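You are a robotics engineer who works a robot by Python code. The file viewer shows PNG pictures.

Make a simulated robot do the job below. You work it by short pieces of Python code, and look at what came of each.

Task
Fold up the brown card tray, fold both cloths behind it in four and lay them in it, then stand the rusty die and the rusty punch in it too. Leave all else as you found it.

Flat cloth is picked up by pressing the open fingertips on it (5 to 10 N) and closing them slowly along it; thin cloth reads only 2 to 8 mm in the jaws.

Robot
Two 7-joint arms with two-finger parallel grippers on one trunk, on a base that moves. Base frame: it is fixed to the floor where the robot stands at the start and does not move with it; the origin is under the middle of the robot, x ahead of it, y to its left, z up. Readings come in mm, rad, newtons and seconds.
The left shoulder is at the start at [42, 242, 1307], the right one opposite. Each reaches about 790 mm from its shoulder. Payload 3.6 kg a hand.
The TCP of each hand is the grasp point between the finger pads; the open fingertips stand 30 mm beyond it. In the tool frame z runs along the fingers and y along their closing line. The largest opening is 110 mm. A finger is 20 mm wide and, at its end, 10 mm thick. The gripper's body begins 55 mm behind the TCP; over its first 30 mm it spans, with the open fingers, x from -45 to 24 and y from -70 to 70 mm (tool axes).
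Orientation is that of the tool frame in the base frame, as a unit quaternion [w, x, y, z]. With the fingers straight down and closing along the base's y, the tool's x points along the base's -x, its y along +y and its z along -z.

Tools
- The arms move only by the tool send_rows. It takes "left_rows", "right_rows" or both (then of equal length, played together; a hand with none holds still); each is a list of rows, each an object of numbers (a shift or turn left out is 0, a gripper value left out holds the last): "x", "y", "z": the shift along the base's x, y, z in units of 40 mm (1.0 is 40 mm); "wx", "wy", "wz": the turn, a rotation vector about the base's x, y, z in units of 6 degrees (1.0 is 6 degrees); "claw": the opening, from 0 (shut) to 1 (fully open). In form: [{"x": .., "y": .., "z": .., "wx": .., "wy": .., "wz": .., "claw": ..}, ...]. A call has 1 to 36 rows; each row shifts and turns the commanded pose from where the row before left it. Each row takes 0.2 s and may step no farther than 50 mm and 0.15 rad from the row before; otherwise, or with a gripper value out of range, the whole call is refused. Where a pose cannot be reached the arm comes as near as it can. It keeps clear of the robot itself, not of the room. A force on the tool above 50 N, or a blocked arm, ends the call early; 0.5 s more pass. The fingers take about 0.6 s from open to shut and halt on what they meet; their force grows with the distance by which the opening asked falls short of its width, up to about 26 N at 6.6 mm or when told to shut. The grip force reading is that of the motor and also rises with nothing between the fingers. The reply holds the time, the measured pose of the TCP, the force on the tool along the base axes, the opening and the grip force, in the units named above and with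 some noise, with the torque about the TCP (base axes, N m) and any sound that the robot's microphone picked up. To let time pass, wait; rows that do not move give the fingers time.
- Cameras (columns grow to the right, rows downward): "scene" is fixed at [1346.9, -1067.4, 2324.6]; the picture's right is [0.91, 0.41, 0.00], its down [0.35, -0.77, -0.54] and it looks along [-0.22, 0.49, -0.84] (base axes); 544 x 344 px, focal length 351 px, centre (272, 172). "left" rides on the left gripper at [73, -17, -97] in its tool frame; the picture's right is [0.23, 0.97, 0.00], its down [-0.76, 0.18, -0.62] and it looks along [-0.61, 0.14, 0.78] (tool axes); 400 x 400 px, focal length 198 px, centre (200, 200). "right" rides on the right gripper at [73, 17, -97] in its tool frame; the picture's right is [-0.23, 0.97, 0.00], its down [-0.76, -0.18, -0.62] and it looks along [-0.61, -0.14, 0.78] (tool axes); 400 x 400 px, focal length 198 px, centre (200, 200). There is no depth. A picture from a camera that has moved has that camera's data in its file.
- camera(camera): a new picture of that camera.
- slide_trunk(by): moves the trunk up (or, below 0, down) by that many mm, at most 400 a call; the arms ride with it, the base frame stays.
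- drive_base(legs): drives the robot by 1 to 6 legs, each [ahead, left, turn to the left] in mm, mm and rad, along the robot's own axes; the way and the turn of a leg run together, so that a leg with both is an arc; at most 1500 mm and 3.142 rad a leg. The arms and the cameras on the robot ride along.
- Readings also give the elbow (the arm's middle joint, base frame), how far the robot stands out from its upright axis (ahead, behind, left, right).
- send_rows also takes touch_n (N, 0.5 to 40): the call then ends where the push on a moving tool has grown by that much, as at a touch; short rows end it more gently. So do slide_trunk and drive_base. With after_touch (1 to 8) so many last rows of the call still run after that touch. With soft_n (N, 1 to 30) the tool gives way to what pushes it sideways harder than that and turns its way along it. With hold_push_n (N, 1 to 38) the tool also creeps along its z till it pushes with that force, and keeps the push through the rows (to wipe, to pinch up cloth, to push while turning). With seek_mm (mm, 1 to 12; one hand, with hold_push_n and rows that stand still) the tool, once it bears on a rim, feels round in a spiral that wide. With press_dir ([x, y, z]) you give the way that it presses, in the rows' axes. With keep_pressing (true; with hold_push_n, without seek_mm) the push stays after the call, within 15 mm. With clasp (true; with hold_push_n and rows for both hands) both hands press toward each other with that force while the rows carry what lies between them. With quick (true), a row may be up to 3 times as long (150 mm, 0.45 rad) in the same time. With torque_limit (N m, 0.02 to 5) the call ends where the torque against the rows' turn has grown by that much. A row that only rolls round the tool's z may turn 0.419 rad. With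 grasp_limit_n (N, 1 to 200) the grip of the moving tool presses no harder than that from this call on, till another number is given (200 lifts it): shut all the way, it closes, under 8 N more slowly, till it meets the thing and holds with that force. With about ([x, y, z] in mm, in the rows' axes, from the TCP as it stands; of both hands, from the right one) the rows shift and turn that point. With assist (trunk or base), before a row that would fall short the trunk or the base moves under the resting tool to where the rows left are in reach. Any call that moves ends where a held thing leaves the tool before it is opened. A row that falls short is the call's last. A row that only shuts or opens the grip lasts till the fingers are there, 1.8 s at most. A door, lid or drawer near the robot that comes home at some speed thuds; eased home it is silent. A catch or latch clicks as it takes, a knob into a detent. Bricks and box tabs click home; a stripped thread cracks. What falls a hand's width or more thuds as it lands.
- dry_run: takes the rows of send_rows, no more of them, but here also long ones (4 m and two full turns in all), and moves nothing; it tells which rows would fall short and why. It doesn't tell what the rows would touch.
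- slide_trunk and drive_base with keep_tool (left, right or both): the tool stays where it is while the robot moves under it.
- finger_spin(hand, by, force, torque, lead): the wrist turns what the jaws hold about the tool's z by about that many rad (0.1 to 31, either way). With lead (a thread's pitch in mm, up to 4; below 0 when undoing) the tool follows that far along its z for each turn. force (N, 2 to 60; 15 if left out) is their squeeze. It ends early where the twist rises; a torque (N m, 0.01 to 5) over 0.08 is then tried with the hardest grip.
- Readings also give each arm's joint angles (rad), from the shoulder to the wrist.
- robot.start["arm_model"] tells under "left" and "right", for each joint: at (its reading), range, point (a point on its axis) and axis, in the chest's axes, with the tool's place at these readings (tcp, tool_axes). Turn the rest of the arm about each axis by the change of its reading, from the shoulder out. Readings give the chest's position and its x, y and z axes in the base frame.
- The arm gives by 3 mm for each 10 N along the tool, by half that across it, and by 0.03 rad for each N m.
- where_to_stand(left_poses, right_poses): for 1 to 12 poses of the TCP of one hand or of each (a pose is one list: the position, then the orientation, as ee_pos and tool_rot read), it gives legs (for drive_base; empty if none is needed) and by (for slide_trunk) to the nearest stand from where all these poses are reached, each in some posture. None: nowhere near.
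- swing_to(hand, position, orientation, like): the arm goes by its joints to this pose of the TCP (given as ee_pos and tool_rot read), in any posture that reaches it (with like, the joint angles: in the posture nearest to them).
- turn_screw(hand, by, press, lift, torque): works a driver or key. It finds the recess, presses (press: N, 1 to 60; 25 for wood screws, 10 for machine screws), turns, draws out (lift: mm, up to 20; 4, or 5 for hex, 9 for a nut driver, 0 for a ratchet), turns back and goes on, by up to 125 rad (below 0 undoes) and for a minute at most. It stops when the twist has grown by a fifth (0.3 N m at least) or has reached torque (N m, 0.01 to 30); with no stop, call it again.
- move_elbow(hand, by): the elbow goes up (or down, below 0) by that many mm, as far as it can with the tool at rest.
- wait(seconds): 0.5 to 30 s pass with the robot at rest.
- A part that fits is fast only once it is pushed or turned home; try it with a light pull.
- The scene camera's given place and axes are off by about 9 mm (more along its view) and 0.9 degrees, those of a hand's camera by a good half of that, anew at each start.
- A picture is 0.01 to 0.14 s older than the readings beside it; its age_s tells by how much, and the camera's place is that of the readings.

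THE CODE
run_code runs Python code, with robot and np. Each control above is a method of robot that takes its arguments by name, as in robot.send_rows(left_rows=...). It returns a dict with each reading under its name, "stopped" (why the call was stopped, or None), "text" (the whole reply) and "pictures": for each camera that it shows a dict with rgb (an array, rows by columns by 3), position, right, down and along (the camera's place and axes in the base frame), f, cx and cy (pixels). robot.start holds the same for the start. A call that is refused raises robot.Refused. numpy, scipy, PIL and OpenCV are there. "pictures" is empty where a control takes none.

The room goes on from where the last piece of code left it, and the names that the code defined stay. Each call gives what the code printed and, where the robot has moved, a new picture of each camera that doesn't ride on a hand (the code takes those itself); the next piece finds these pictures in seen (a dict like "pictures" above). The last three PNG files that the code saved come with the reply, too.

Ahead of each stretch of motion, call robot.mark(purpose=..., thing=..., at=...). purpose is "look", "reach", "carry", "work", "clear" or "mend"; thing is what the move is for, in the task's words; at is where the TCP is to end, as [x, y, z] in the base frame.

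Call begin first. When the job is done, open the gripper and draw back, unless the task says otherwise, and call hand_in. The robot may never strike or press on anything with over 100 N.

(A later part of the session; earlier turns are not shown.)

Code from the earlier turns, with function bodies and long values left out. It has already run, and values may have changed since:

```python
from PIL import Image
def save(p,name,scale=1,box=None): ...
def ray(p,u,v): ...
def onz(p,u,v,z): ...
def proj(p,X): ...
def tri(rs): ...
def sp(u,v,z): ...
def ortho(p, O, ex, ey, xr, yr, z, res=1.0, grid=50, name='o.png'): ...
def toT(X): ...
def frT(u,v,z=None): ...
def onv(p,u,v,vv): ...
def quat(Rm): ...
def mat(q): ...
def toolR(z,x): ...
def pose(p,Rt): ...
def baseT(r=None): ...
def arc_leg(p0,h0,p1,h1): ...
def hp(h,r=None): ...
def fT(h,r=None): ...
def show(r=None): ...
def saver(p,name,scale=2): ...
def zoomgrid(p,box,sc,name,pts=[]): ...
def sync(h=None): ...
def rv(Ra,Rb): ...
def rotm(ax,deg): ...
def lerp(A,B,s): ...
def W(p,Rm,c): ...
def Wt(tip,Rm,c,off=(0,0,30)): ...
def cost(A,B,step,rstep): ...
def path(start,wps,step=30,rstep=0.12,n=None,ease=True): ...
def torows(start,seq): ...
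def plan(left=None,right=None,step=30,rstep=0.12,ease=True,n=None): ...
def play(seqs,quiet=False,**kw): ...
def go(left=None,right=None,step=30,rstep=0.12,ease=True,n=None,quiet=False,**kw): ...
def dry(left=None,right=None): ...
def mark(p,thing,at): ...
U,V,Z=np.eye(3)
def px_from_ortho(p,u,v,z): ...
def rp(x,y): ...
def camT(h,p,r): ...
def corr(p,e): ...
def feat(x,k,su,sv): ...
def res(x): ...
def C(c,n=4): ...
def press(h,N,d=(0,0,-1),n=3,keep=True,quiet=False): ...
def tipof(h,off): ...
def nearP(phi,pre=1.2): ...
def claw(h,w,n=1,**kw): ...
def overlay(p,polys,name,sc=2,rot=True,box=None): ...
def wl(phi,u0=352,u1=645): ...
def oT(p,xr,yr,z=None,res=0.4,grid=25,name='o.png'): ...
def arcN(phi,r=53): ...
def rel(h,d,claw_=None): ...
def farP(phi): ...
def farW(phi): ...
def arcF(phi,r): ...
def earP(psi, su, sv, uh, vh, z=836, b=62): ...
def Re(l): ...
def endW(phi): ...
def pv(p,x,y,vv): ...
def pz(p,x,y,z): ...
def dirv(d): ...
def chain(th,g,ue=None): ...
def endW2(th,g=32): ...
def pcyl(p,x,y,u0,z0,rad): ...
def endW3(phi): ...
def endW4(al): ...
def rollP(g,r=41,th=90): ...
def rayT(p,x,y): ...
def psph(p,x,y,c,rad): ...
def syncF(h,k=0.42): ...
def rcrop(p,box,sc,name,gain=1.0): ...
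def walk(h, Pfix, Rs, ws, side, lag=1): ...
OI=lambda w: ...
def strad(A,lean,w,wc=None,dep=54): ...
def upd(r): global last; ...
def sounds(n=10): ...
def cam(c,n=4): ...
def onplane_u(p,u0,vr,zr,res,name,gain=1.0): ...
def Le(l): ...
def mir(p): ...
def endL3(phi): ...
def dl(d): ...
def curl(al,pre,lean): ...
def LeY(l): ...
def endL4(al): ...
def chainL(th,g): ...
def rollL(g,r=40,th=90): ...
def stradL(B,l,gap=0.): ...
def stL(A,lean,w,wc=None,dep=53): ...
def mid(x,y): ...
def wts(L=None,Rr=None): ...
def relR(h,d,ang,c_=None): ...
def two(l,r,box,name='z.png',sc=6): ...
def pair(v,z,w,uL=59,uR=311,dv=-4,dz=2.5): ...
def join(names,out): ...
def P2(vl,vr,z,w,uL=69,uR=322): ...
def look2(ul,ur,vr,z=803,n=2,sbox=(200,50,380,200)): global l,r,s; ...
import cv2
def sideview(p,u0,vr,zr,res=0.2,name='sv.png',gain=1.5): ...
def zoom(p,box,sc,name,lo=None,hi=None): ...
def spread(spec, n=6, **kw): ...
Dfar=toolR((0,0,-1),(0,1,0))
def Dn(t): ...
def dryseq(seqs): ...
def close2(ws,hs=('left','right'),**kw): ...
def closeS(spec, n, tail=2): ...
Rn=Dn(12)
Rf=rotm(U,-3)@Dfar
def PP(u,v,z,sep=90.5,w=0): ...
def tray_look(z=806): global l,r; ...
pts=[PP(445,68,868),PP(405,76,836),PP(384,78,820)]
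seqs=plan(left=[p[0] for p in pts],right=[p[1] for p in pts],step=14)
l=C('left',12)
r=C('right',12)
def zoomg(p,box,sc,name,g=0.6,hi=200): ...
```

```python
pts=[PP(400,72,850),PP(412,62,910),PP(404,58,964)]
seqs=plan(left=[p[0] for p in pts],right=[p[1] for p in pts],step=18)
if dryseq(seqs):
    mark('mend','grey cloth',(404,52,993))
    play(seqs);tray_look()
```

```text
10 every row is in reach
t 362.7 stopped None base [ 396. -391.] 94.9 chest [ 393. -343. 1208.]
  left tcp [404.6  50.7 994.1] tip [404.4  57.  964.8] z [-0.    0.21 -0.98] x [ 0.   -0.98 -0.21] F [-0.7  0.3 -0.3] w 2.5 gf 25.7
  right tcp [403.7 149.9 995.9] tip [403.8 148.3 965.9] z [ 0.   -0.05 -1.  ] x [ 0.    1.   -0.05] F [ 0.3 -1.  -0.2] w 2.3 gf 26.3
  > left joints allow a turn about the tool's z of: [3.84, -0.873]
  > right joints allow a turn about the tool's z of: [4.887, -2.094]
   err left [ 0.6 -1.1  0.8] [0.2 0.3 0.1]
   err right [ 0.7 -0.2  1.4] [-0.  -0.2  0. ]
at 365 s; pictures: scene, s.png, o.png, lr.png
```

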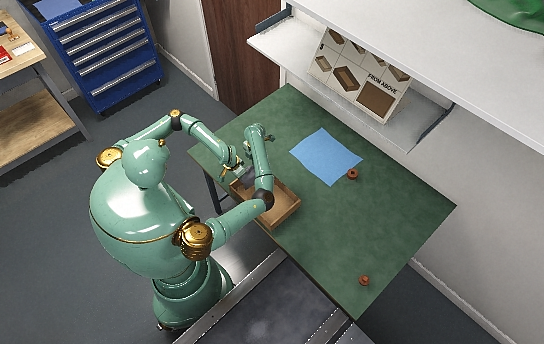

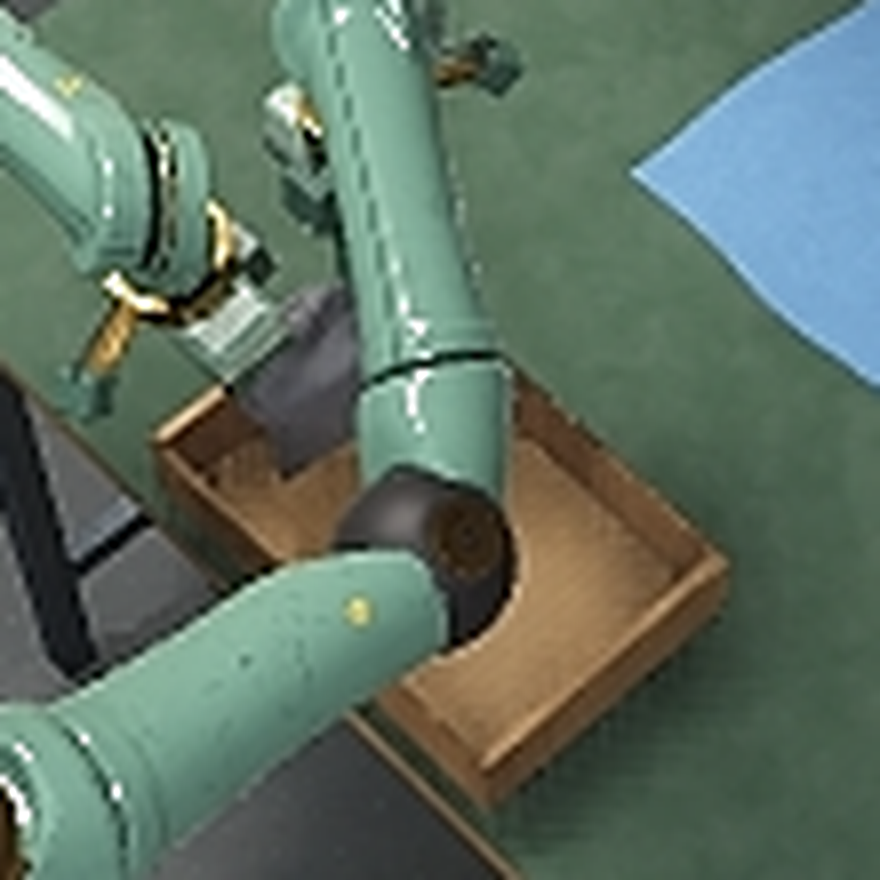

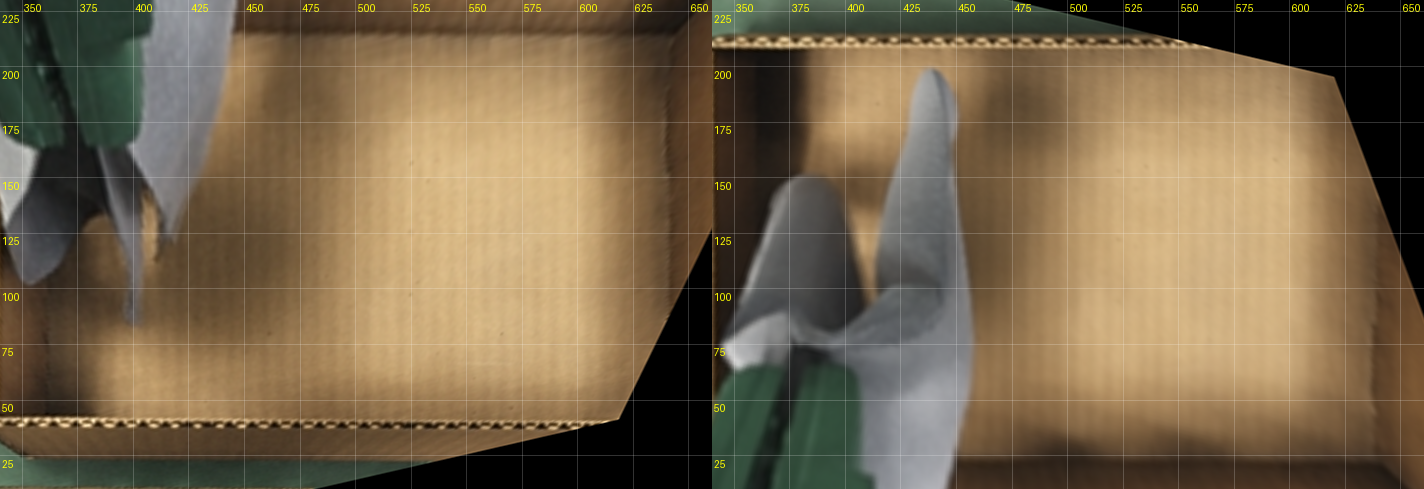

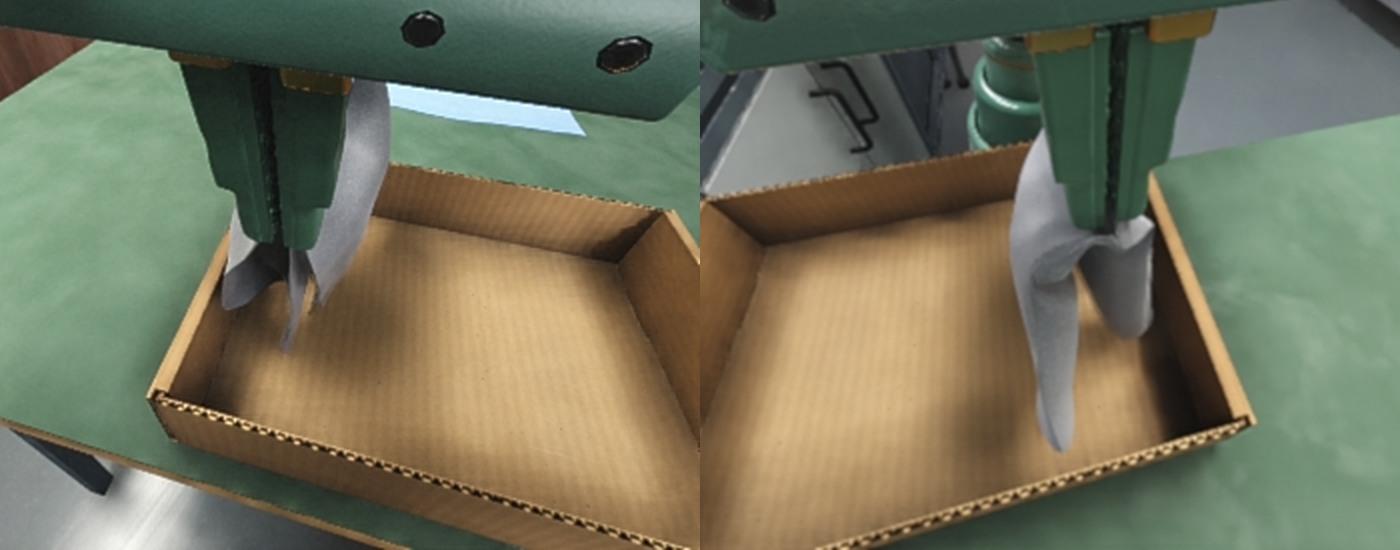

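```python
pts=[PP(386,55,952),PP(390,55,937),PP(415,58,917),PP(470,67,870),PP(515,73,836),PP(537,74,823)]
seqs=plan(left=[p[0] for p in pts],right=[p[1] for p in pts],step=14)
if dryseq(seqs):
    mark('carry','grey cloth',(537,68,852))
    play(seqs);tray_look()
```

```text
18 every row is in reach
t 368.8 stopped None base [ 396. -391.] 94.9 chest [ 393. -343. 1208.]
  left tcp [537.9  66.7 853.2] tip [537.9  73.  823.9] z [-0.    0.21 -0.98] x [ 0.   -0.98 -0.21] F [-0.7  0.4  0.2] w 2.5 gf 25.7
  right tcp [537.  165.5 854.5] tip [536.9 164.  824.5] z [-0.   -0.05 -1.  ] x [-0.    1.   -0.05] F [-0.4 -0.7  0.2] w 2.3 gf 26.1
  > left joints allow a turn about the tool's z of: [4.712, -1.222]
  > right joints allow a turn about the tool's z of: [4.712, -1.222]
   err left [ 0.9 -1.1  0.9] [0.1 0.1 0.1]
   err right [ 1.  -0.6  1. ] [0.  0.1 0.2]
at 369 s; pictures: scene, s.png, o.png, lr.png
```

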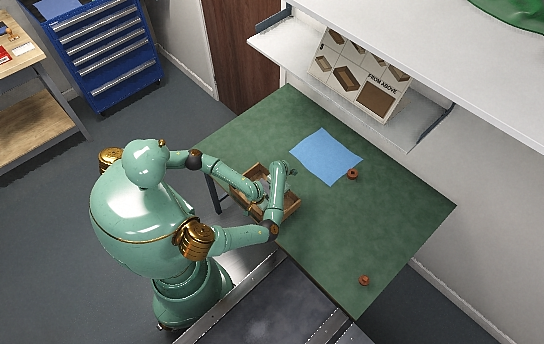

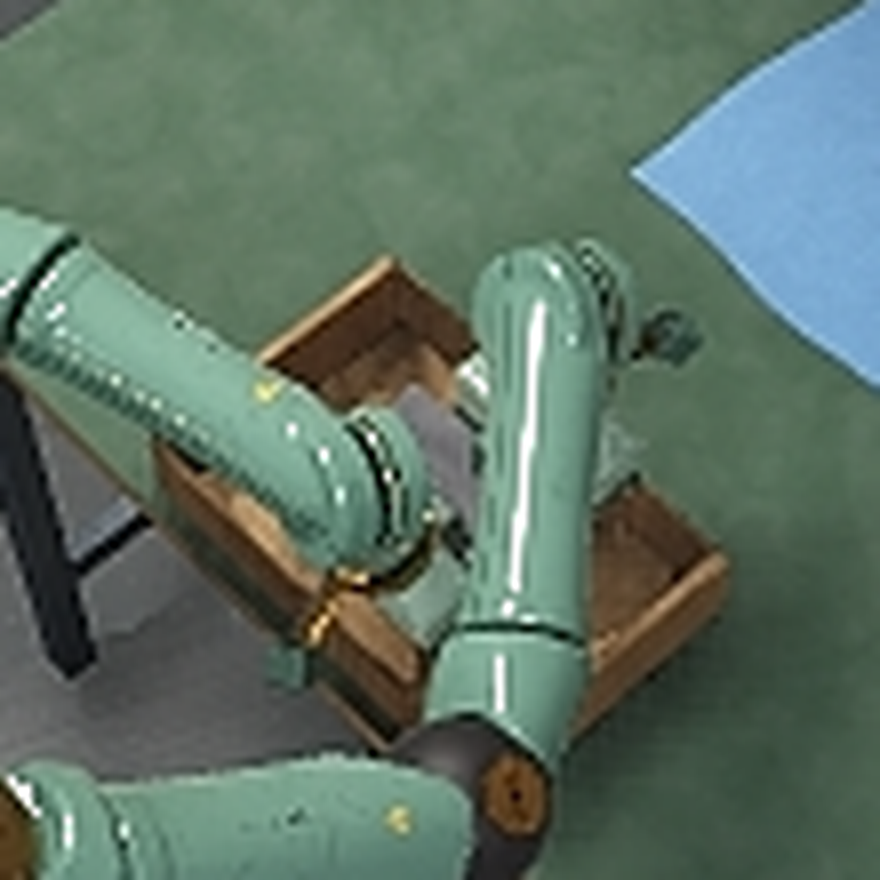

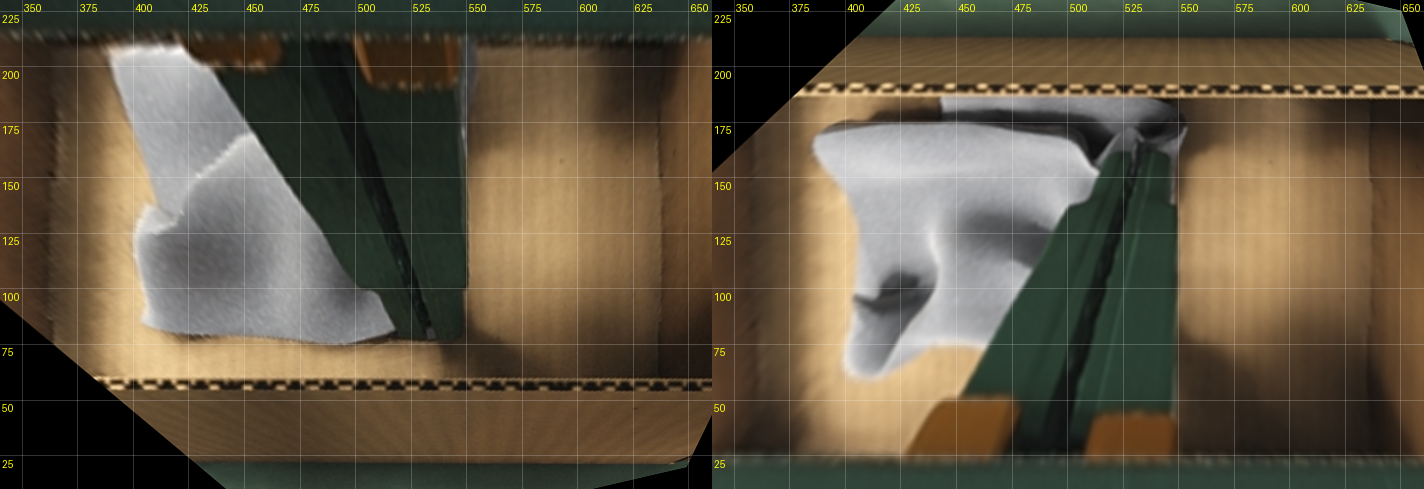

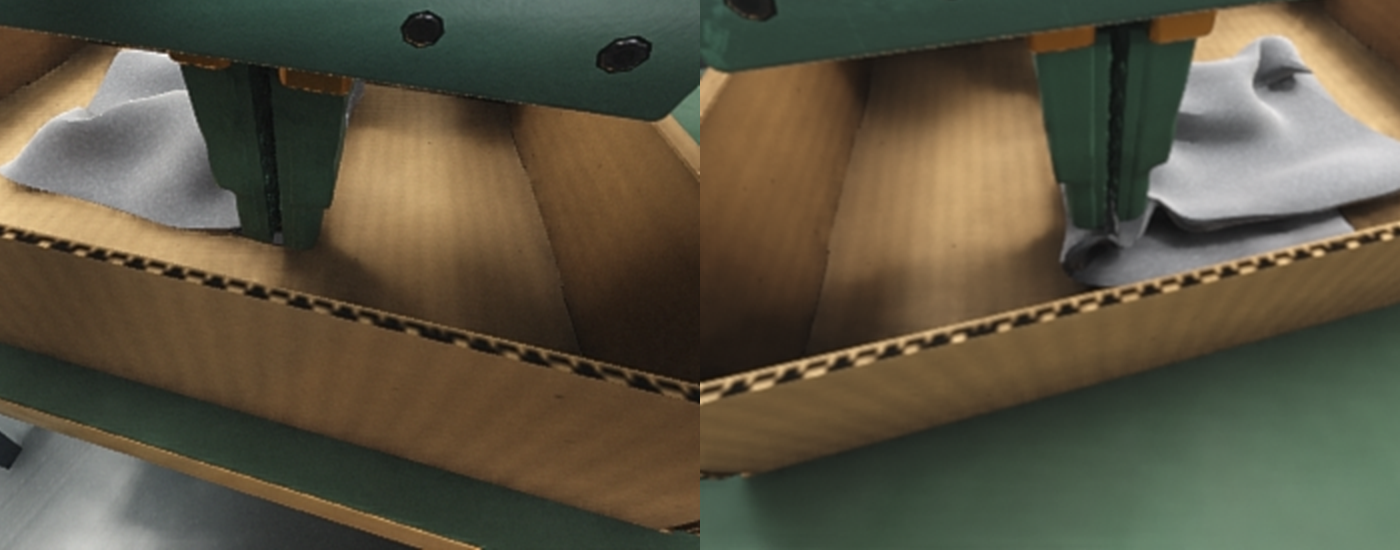

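```python
for um in (565,575,585,595):
    pts=[PP(um,76,824)]
    print(um,end=' ');dryseq(plan(left=[p[0] for p in pts],right=[p[1] for p in pts],step=10))
l=C('left',10);r=C('right',10)
zoomg(l,(20,120,260,290),5,'a.png',0.8,220);zoomg(r,(160,120,400,290),5,'b.png',0.8,220)
```

```text
565 5 left hand would fall short: row 2, 3, 4, 5 (row 2: joint 2 at its end (1 is at the shoulder); short by 5.0 mm and 0.0 rad; no clear posture reaches the last pose from here; it does with the base 0.0 mm ahead and -100.0 to the left; it does with the tool turned by [-0.105, -0.244, -0.052] rad about the base axes; with assist the robot looks for a place from which the rows are in reach)
575 6 left hand would fall short: row 2, 3, 4, 5, 6 (row 2: joint 2 at its end (1 is at the shoulder); short by 6.0 mm and 0.0 rad; no clear posture reaches the last pose from here; it does with the base 0.0 mm ahead and -100.0 to the left; it does with the tool turned by [-0.105, -0.244, -0.052] rad about the base axes; with assist the robot looks for a place from which the rows are in reach)
585 7 left hand would fall short: row 2, 3, 4, 5, 6, 7 (row 2: joint 2 at its end (1 is at the shoulder); short by 6.0 mm and 0.0 rad; no clear posture reaches the last pose from here; it does with the base 0.0 mm ahead and -100.0 to the left; it does with the tool turned by [0.105, -0.244, -0.035] rad about the base axes; with assist the robot looks for a place from which the rows are in reach)
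595 8 left hand would fall short: row 2, 3, 4, 5, 6, 7, 8 (row 2: joint 2 at its end (1 is at the shoulder); short by 6.0 mm and 0.0 rad; no clear posture reaches the last pose from here; it does with the base 0.0 mm ahead and -100.0 to the left; it does with the tool turned by [-0.192, -0.471, -0.105] rad about the base axes; with assist the robot looks for a place from which the rows are in reach)
at 369 s; pictures: scene, a.png, b.png
```

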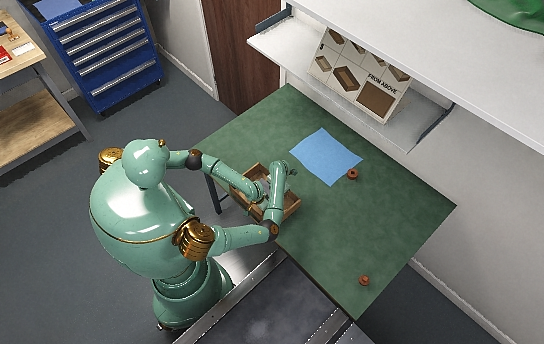

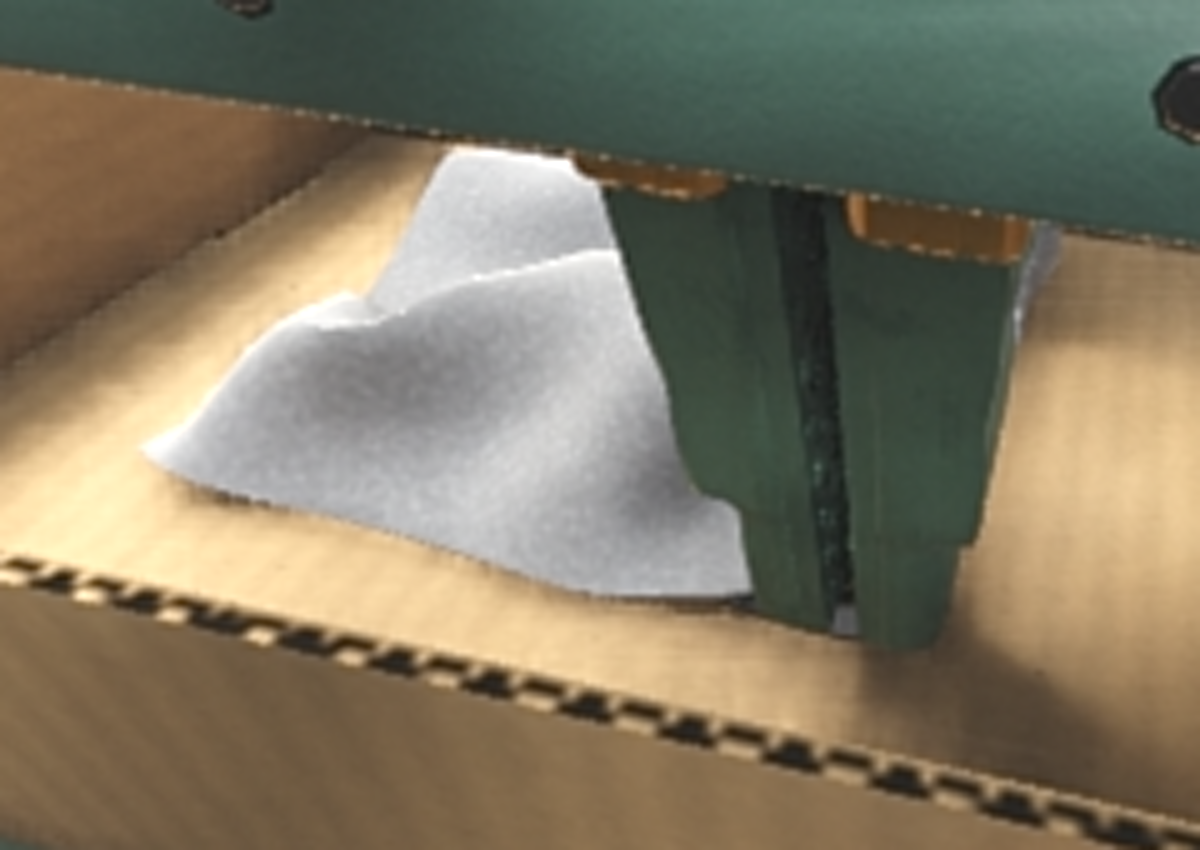

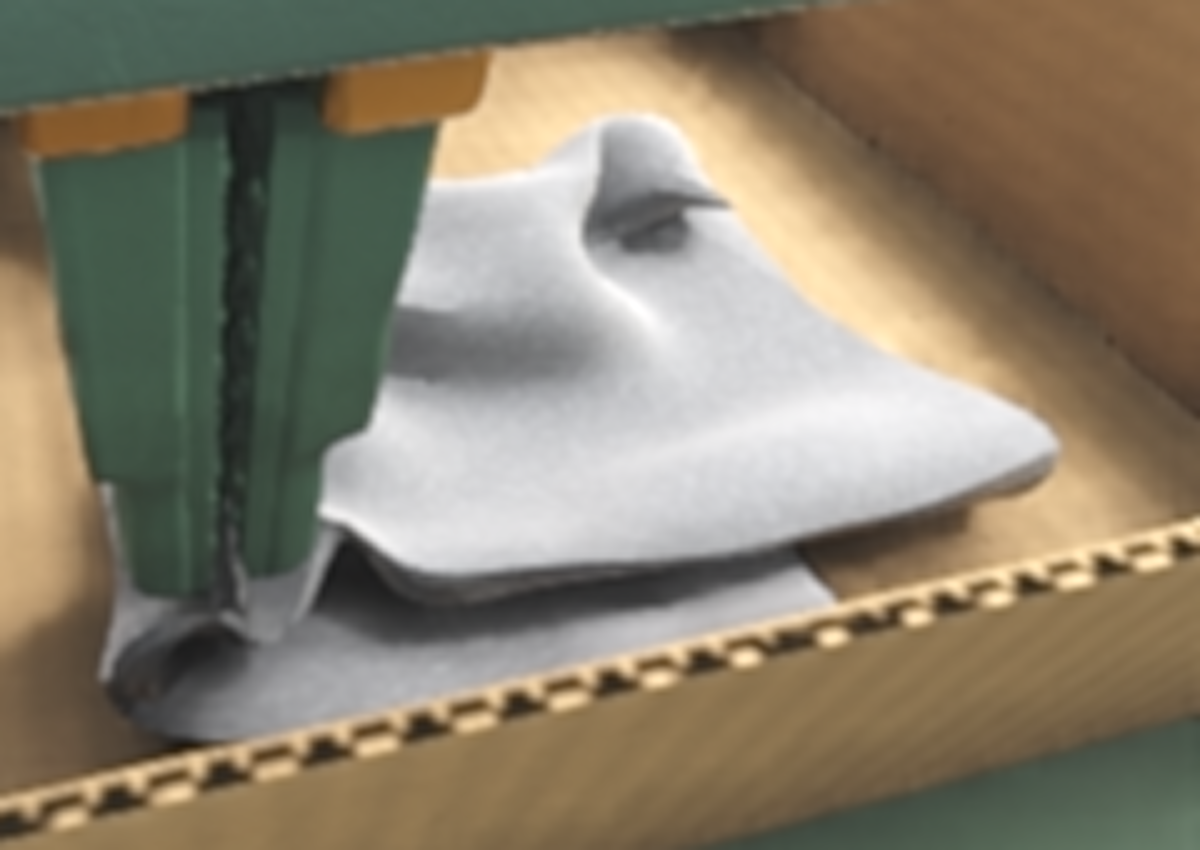

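```python
def PL(u,v,z,ln,sep=90.5,w=0):
    Q=rotm(V,-ln)
    return Wt((u,v,z),Q@Rn,w),Wt((u+2,v+sep,z+0.5),rotm(V,-ln*0.5)@Rf,w)
print((rotm(V,-14)@Rn)[:,2])
for ln in (12,15,18):
    pts=[PL(572,78,822,ln)]
    seqs=plan(left=[p[0] for p in pts],right=[p[1] for p in pts],step=8)
    if dryseq(seqs):
        mark('carry','grey cloth',(565,72,851))
        play(seqs);tray_look();break
```

```text
[ 0.23663532  0.20791169 -0.94909244]
6 every row is in reach
t 370.4 stopped None base [ 396. -391.] 94.9 chest [ 393. -343. 1208.]
  left tcp [567.1  70.3 851.2] tip [573.1  76.5 822.5] z [ 0.2   0.21 -0.96] x [ 0.04 -0.98 -0.2 ] F [-0.6  0.3  0. ] w 2.5 gf 25.8
  right tcp [571.7 169.1 853.2] tip [574.9 167.6 823.4] z [ 0.11 -0.05 -0.99] x [ 0.    1.   -0.05] F [-0.2 -1.1  0.6] w 2.3 gf 25.9
  > left joints allow a turn about the tool's z of: [3.84, -1.222]
  > right joints allow a turn about the tool's z of: [4.712, -1.222]
   err left [ 1.2 -1.5  0.5] [-0.2  0.2  0.1]
   err right [ 0.8 -0.9  0.9] [-0.  -0.1  0.1]
at 371 s; pictures: scene, s.png, o.png, lr.png
```

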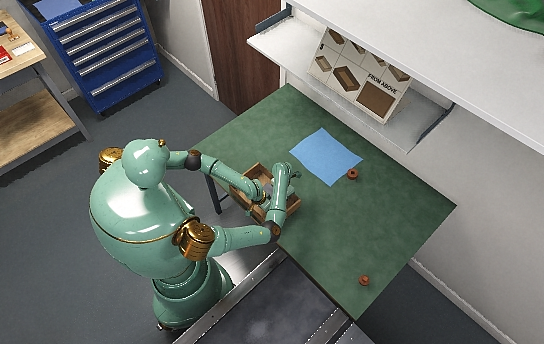

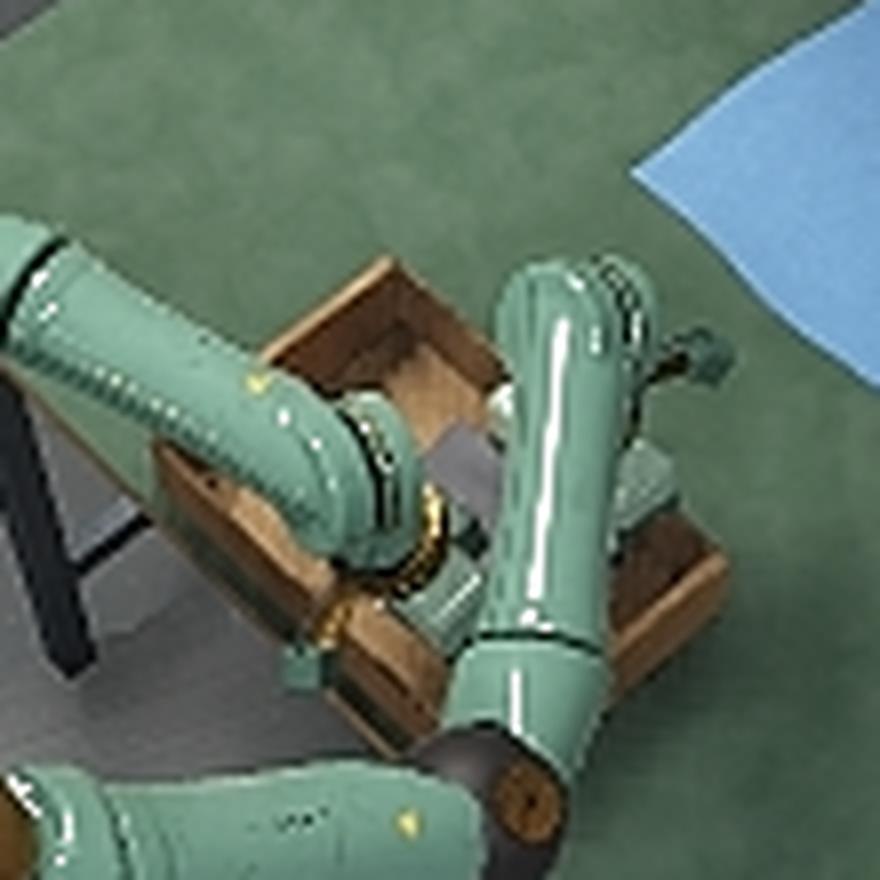

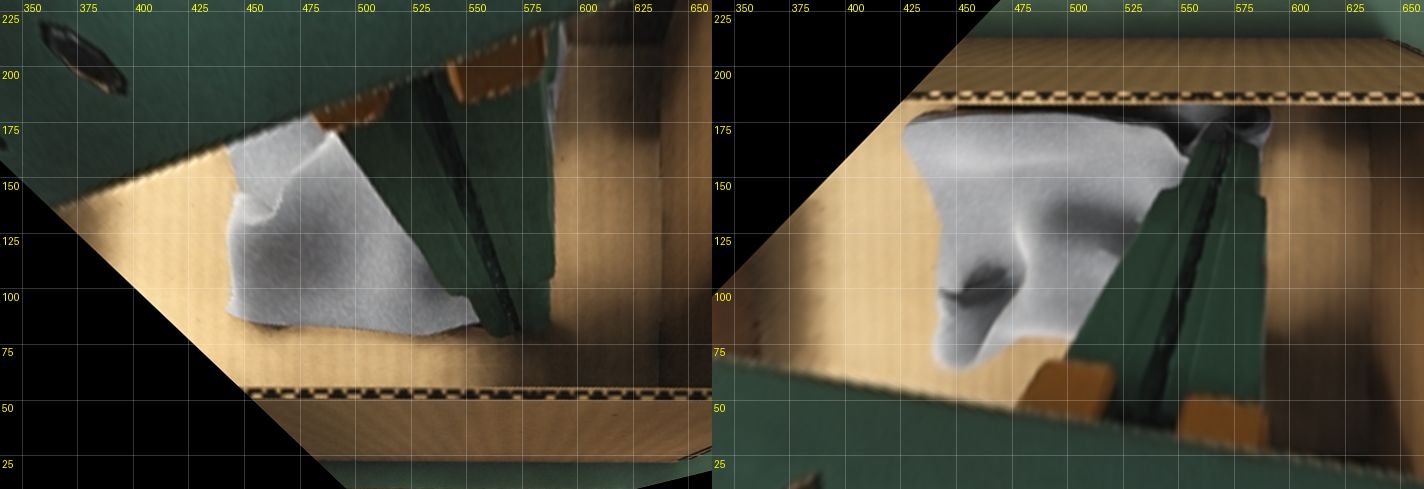

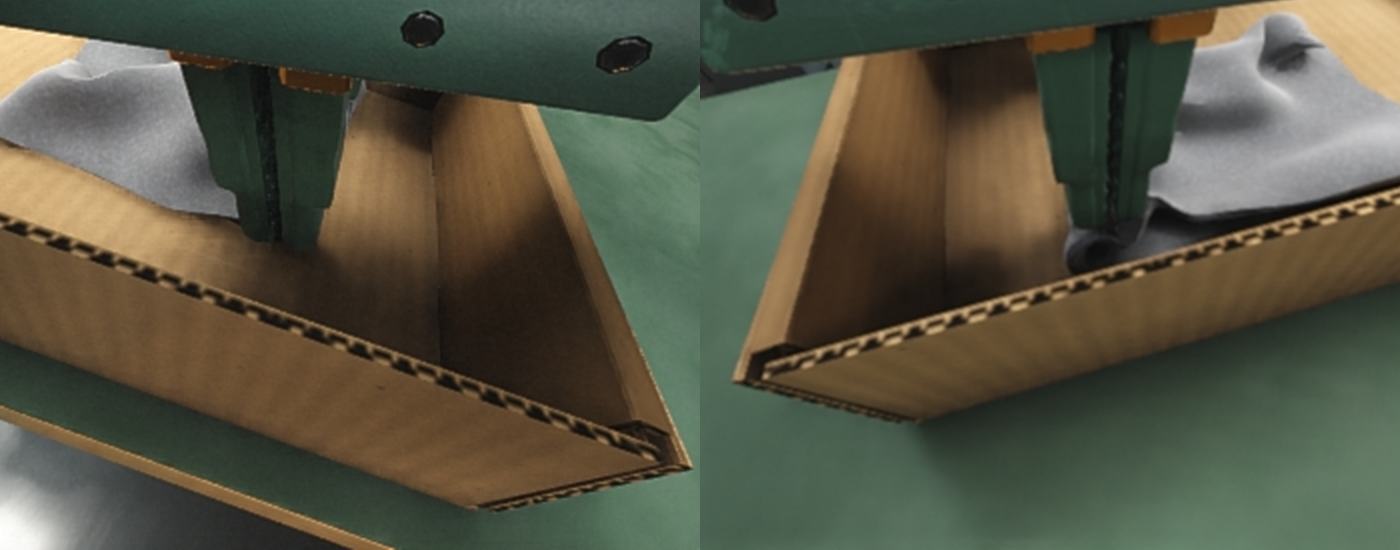

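```python
mark('clear','grey cloth',(540,60,930))
A=PL(573,78,822,12,w=16);B=PL(582,78,830,13,w=20);Cc=PL(580,74,870,13,w=24);E=PL(545,60,905,4,sep=105,w=30)
seqs=plan(left=[B[0],Cc[0],E[0]],right=[B[1],Cc[1],E[1]],step=14)
seqs={'left':[A[0]]*2+[(p,R_,max(c,16)) for p,R_,c in seqs['left']],'right':[A[1]]*2+[(p,R_,max(c,16)) for p,R_,c in seqs['right']]}
if dryseq(seqs):
    play(seqs);tray_look(z=812)
```

```text
11 every row is in reach
t 373.6 stopped None base [ 396. -391.] 94.9 chest [ 393. -343. 1208.]
  left tcp [544.2  52.3 934.7] tip [546.3  58.6 905.4] z [ 0.07  0.21 -0.98] x [ 0.01 -0.98 -0.21] F [-0.  -0.2 -0.2] w 29.4 gf 0.1
  right tcp [546.6 166.  936.3] tip [547.7 164.4 906.4] z [ 0.04 -0.05 -1.  ] x [-0.    1.   -0.05] F [ 0.2 -0.1  0. ] w 29.3 gf 0.0
  > left joints allow a turn about the tool's z of: [3.84, -1.047]
  > right joints allow a turn about the tool's z of: [4.712, -1.745]
   err left [ 1.3 -1.4  0.4] [ 0.1 -0.1 -0.1]
   err right [ 0.6 -0.5  0.9] [-0.1 -0.1  0.1]
at 374 s; pictures: scene, s.png, o.png, lr.png
```

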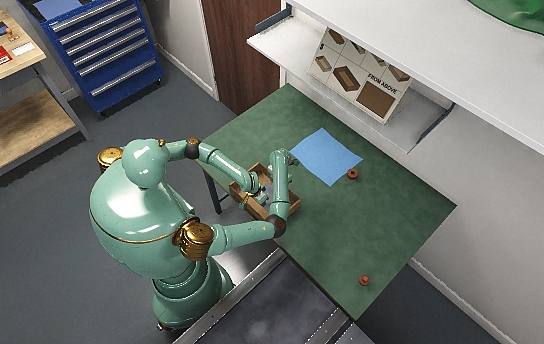

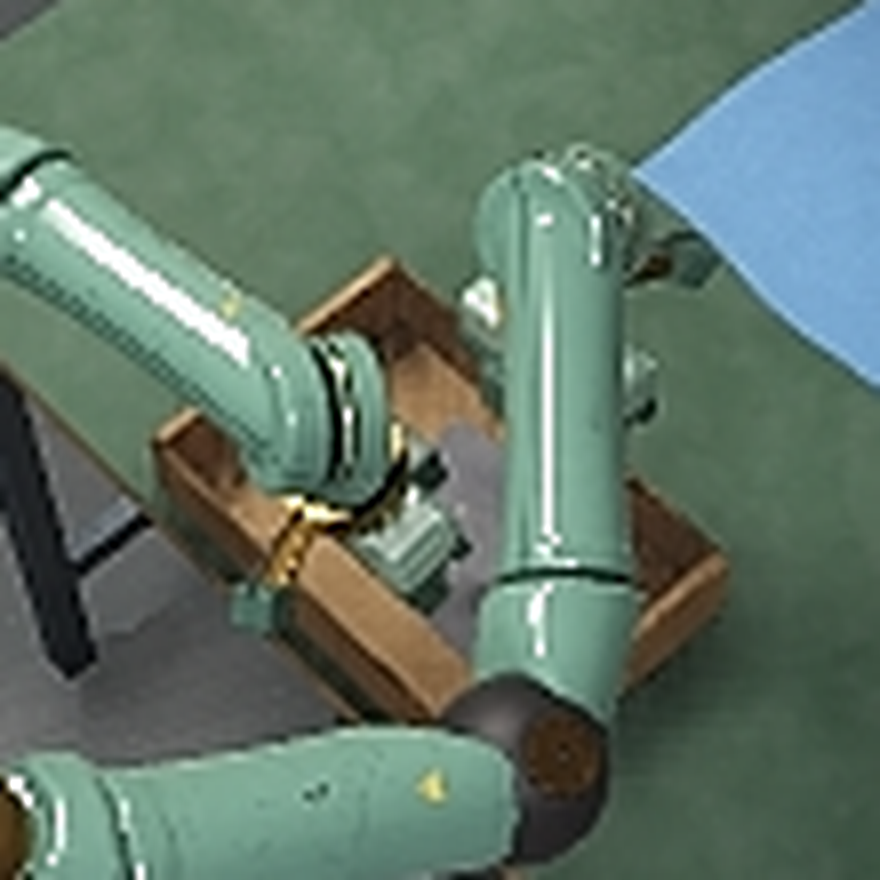

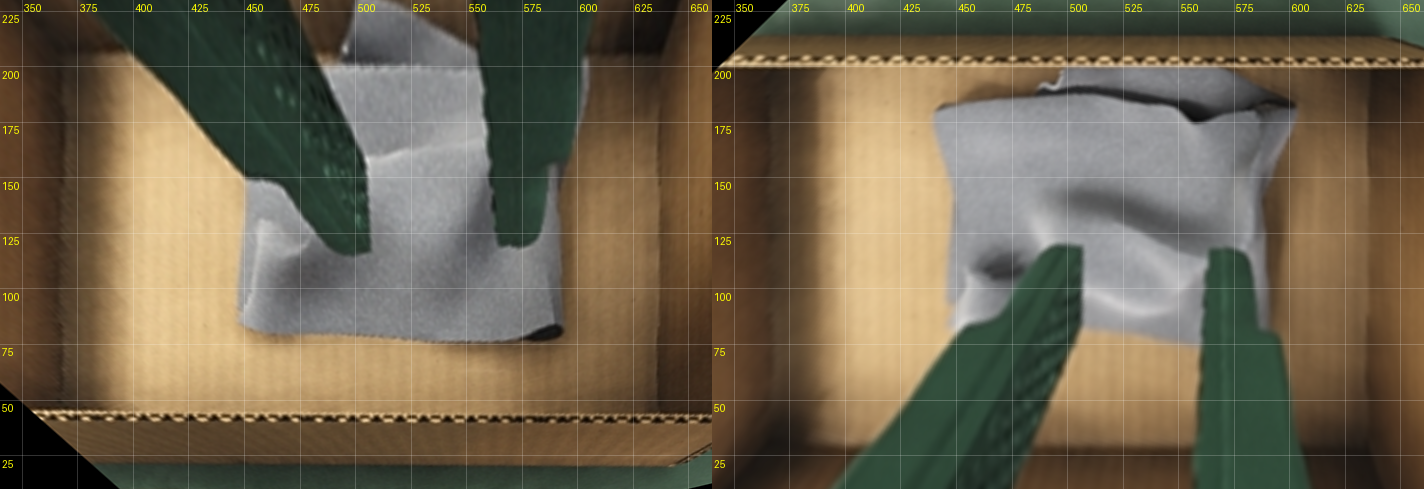

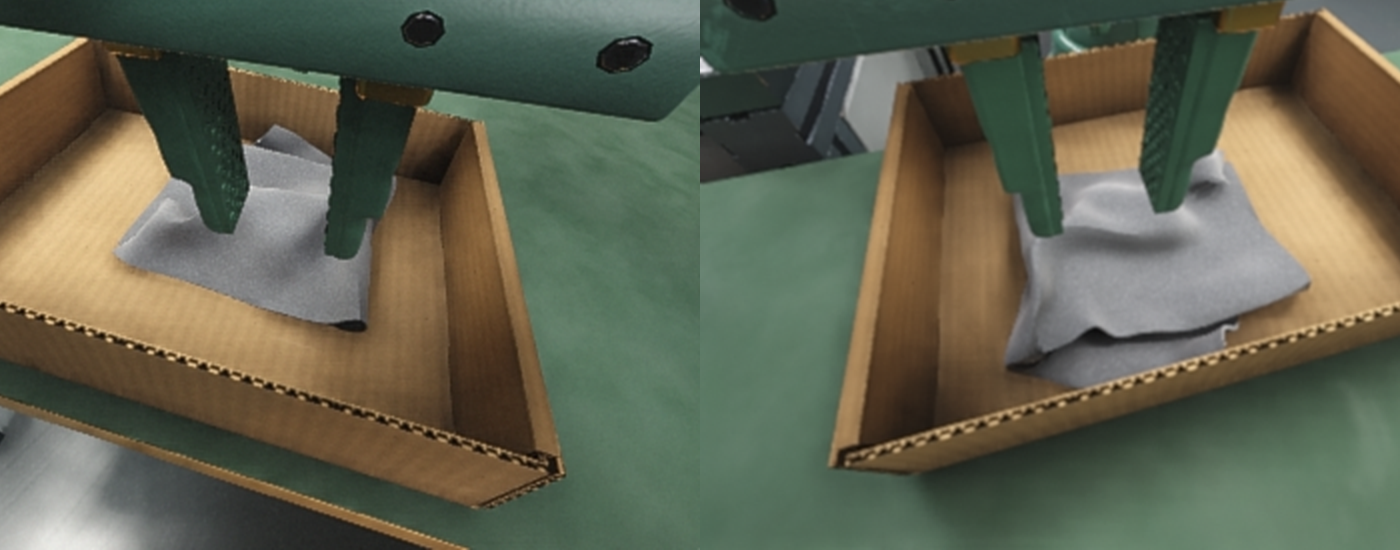

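```python
l=C('left',12);r=C('right',12)
zoomg(l,(90,165,270,305),7,'a.png',0.9,210);zoomg(r,(135,185,325,330),7,'b.png',0.9,210)
```

```text
at 374 s; pictures: a.png, b.png
```

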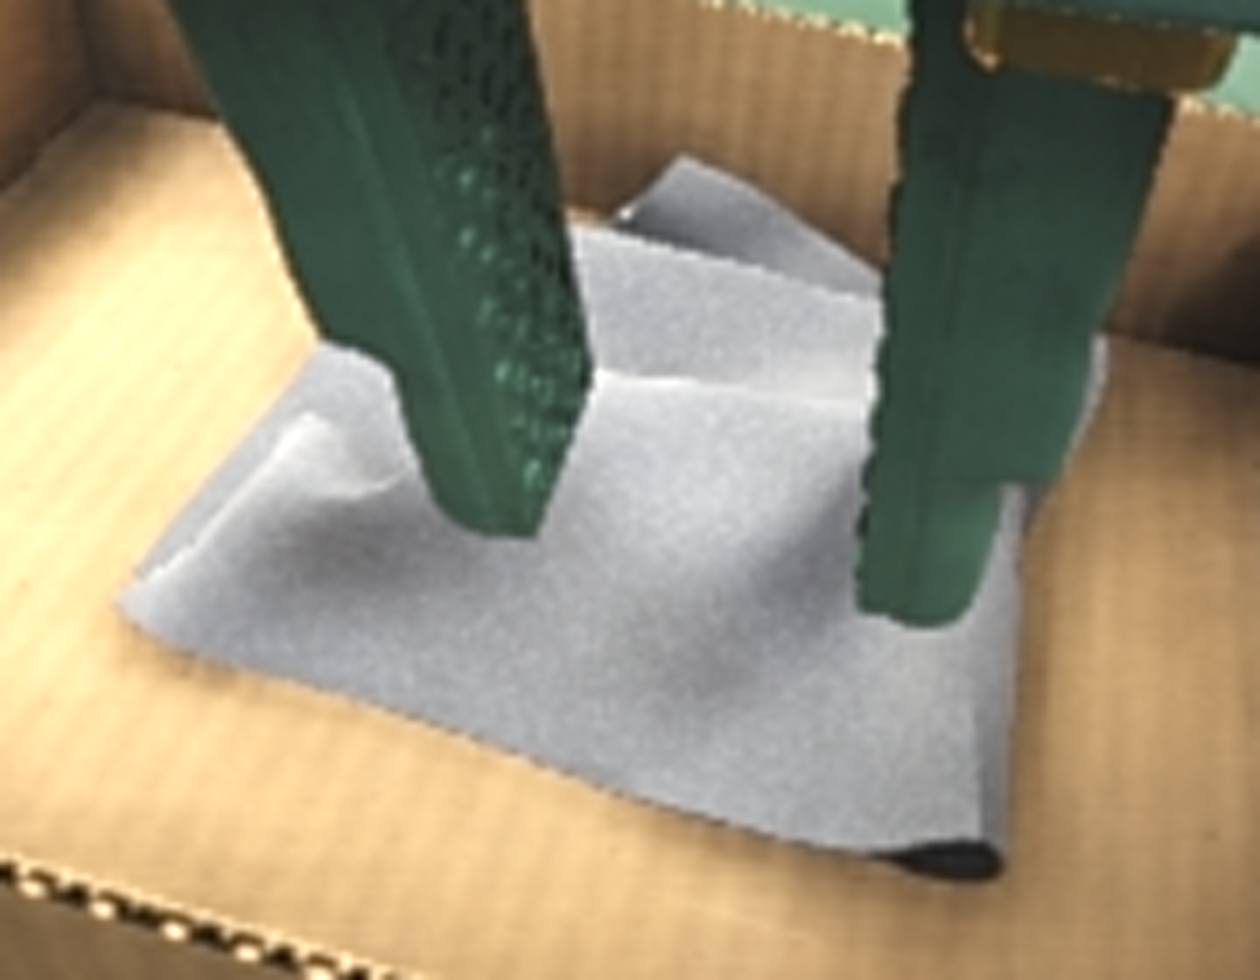

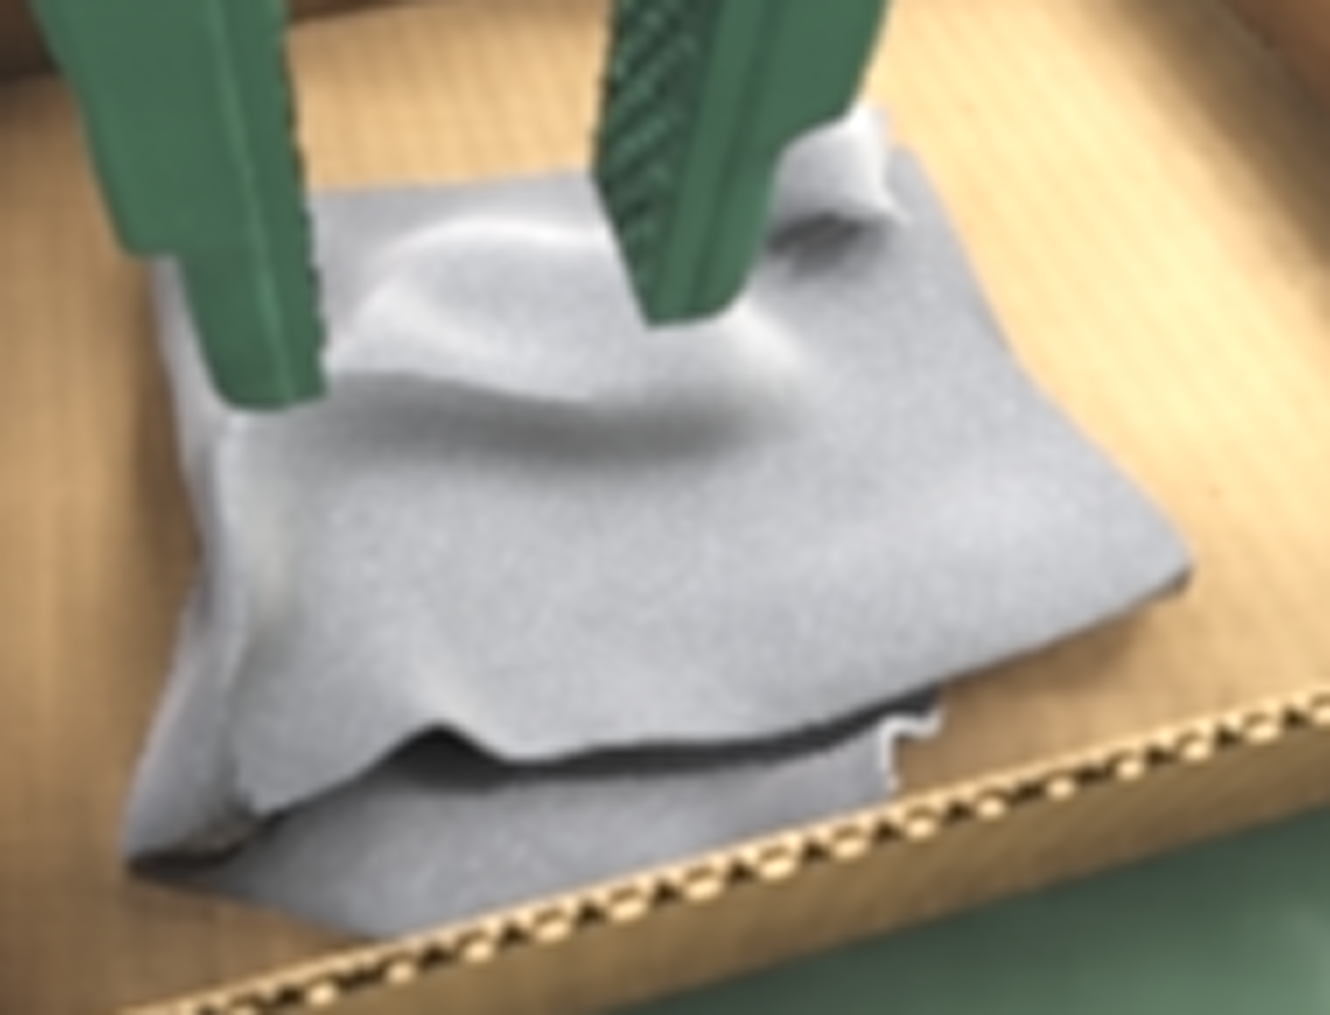

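```python
Rn=Dn(7);Rf=rotm(U,-8)@Dfar
seqs=plan(left=[Wt((480,85,875),Dn(9),36),Wt((465,98,845),Rn,38)],right=[Wt((480,172,876),Rf,36),Wt((464,177,846),Rf,38)],step=20)
if dryseq(seqs):
    mark('mend','grey cloth',(465,96,836))
    play(seqs)
    l=C('left',8);r=C('right',8)
    oT(l,(420,540),(60,220),z=808,res=0.2,grid=10,name='a.png');oT(r,(420,540),(60,220),z=808,res=0.2,grid=10,name='b.png');join(['a.png','b.png'],'o.png')
    zoomg(l,(100,150,330,330),5,'a.png',0.9,210);zoomg(r,(70,150,300,330),5,'b.png',0.9,210)
```

```text
8 every row is in reach
t 375.7 stopped None base [ 396. -391.] 94.9 chest [ 393. -343. 1208.]
  left tcp [466.2  92.8 875.1] tip [466.1  96.5 845.3] z [-0.    0.12 -0.99] x [-0.   -0.99 -0.12] F [-0.6 -0.3  0.2] w 38.6 gf 0.2
  right tcp [464.7 180.7 877. ] tip [464.8 176.5 847.3] z [ 0.   -0.14 -0.99] x [-0.    0.99 -0.14] F [-0.4  0.2 -0.2] w 38.4 gf 0.0
  > left joints allow a turn about the tool's z of: [4.712, -1.222]
  > right joints allow a turn about the tool's z of: [4.712, -1.222]
   err left [ 1.2 -1.6  0.3] [ 0.2  0.2 -0. ]
   err right [ 0.7 -0.5  1.3] [-0.1 -0.1  0.3]
at 376 s; pictures: scene, o.png, a.png, b.png
```

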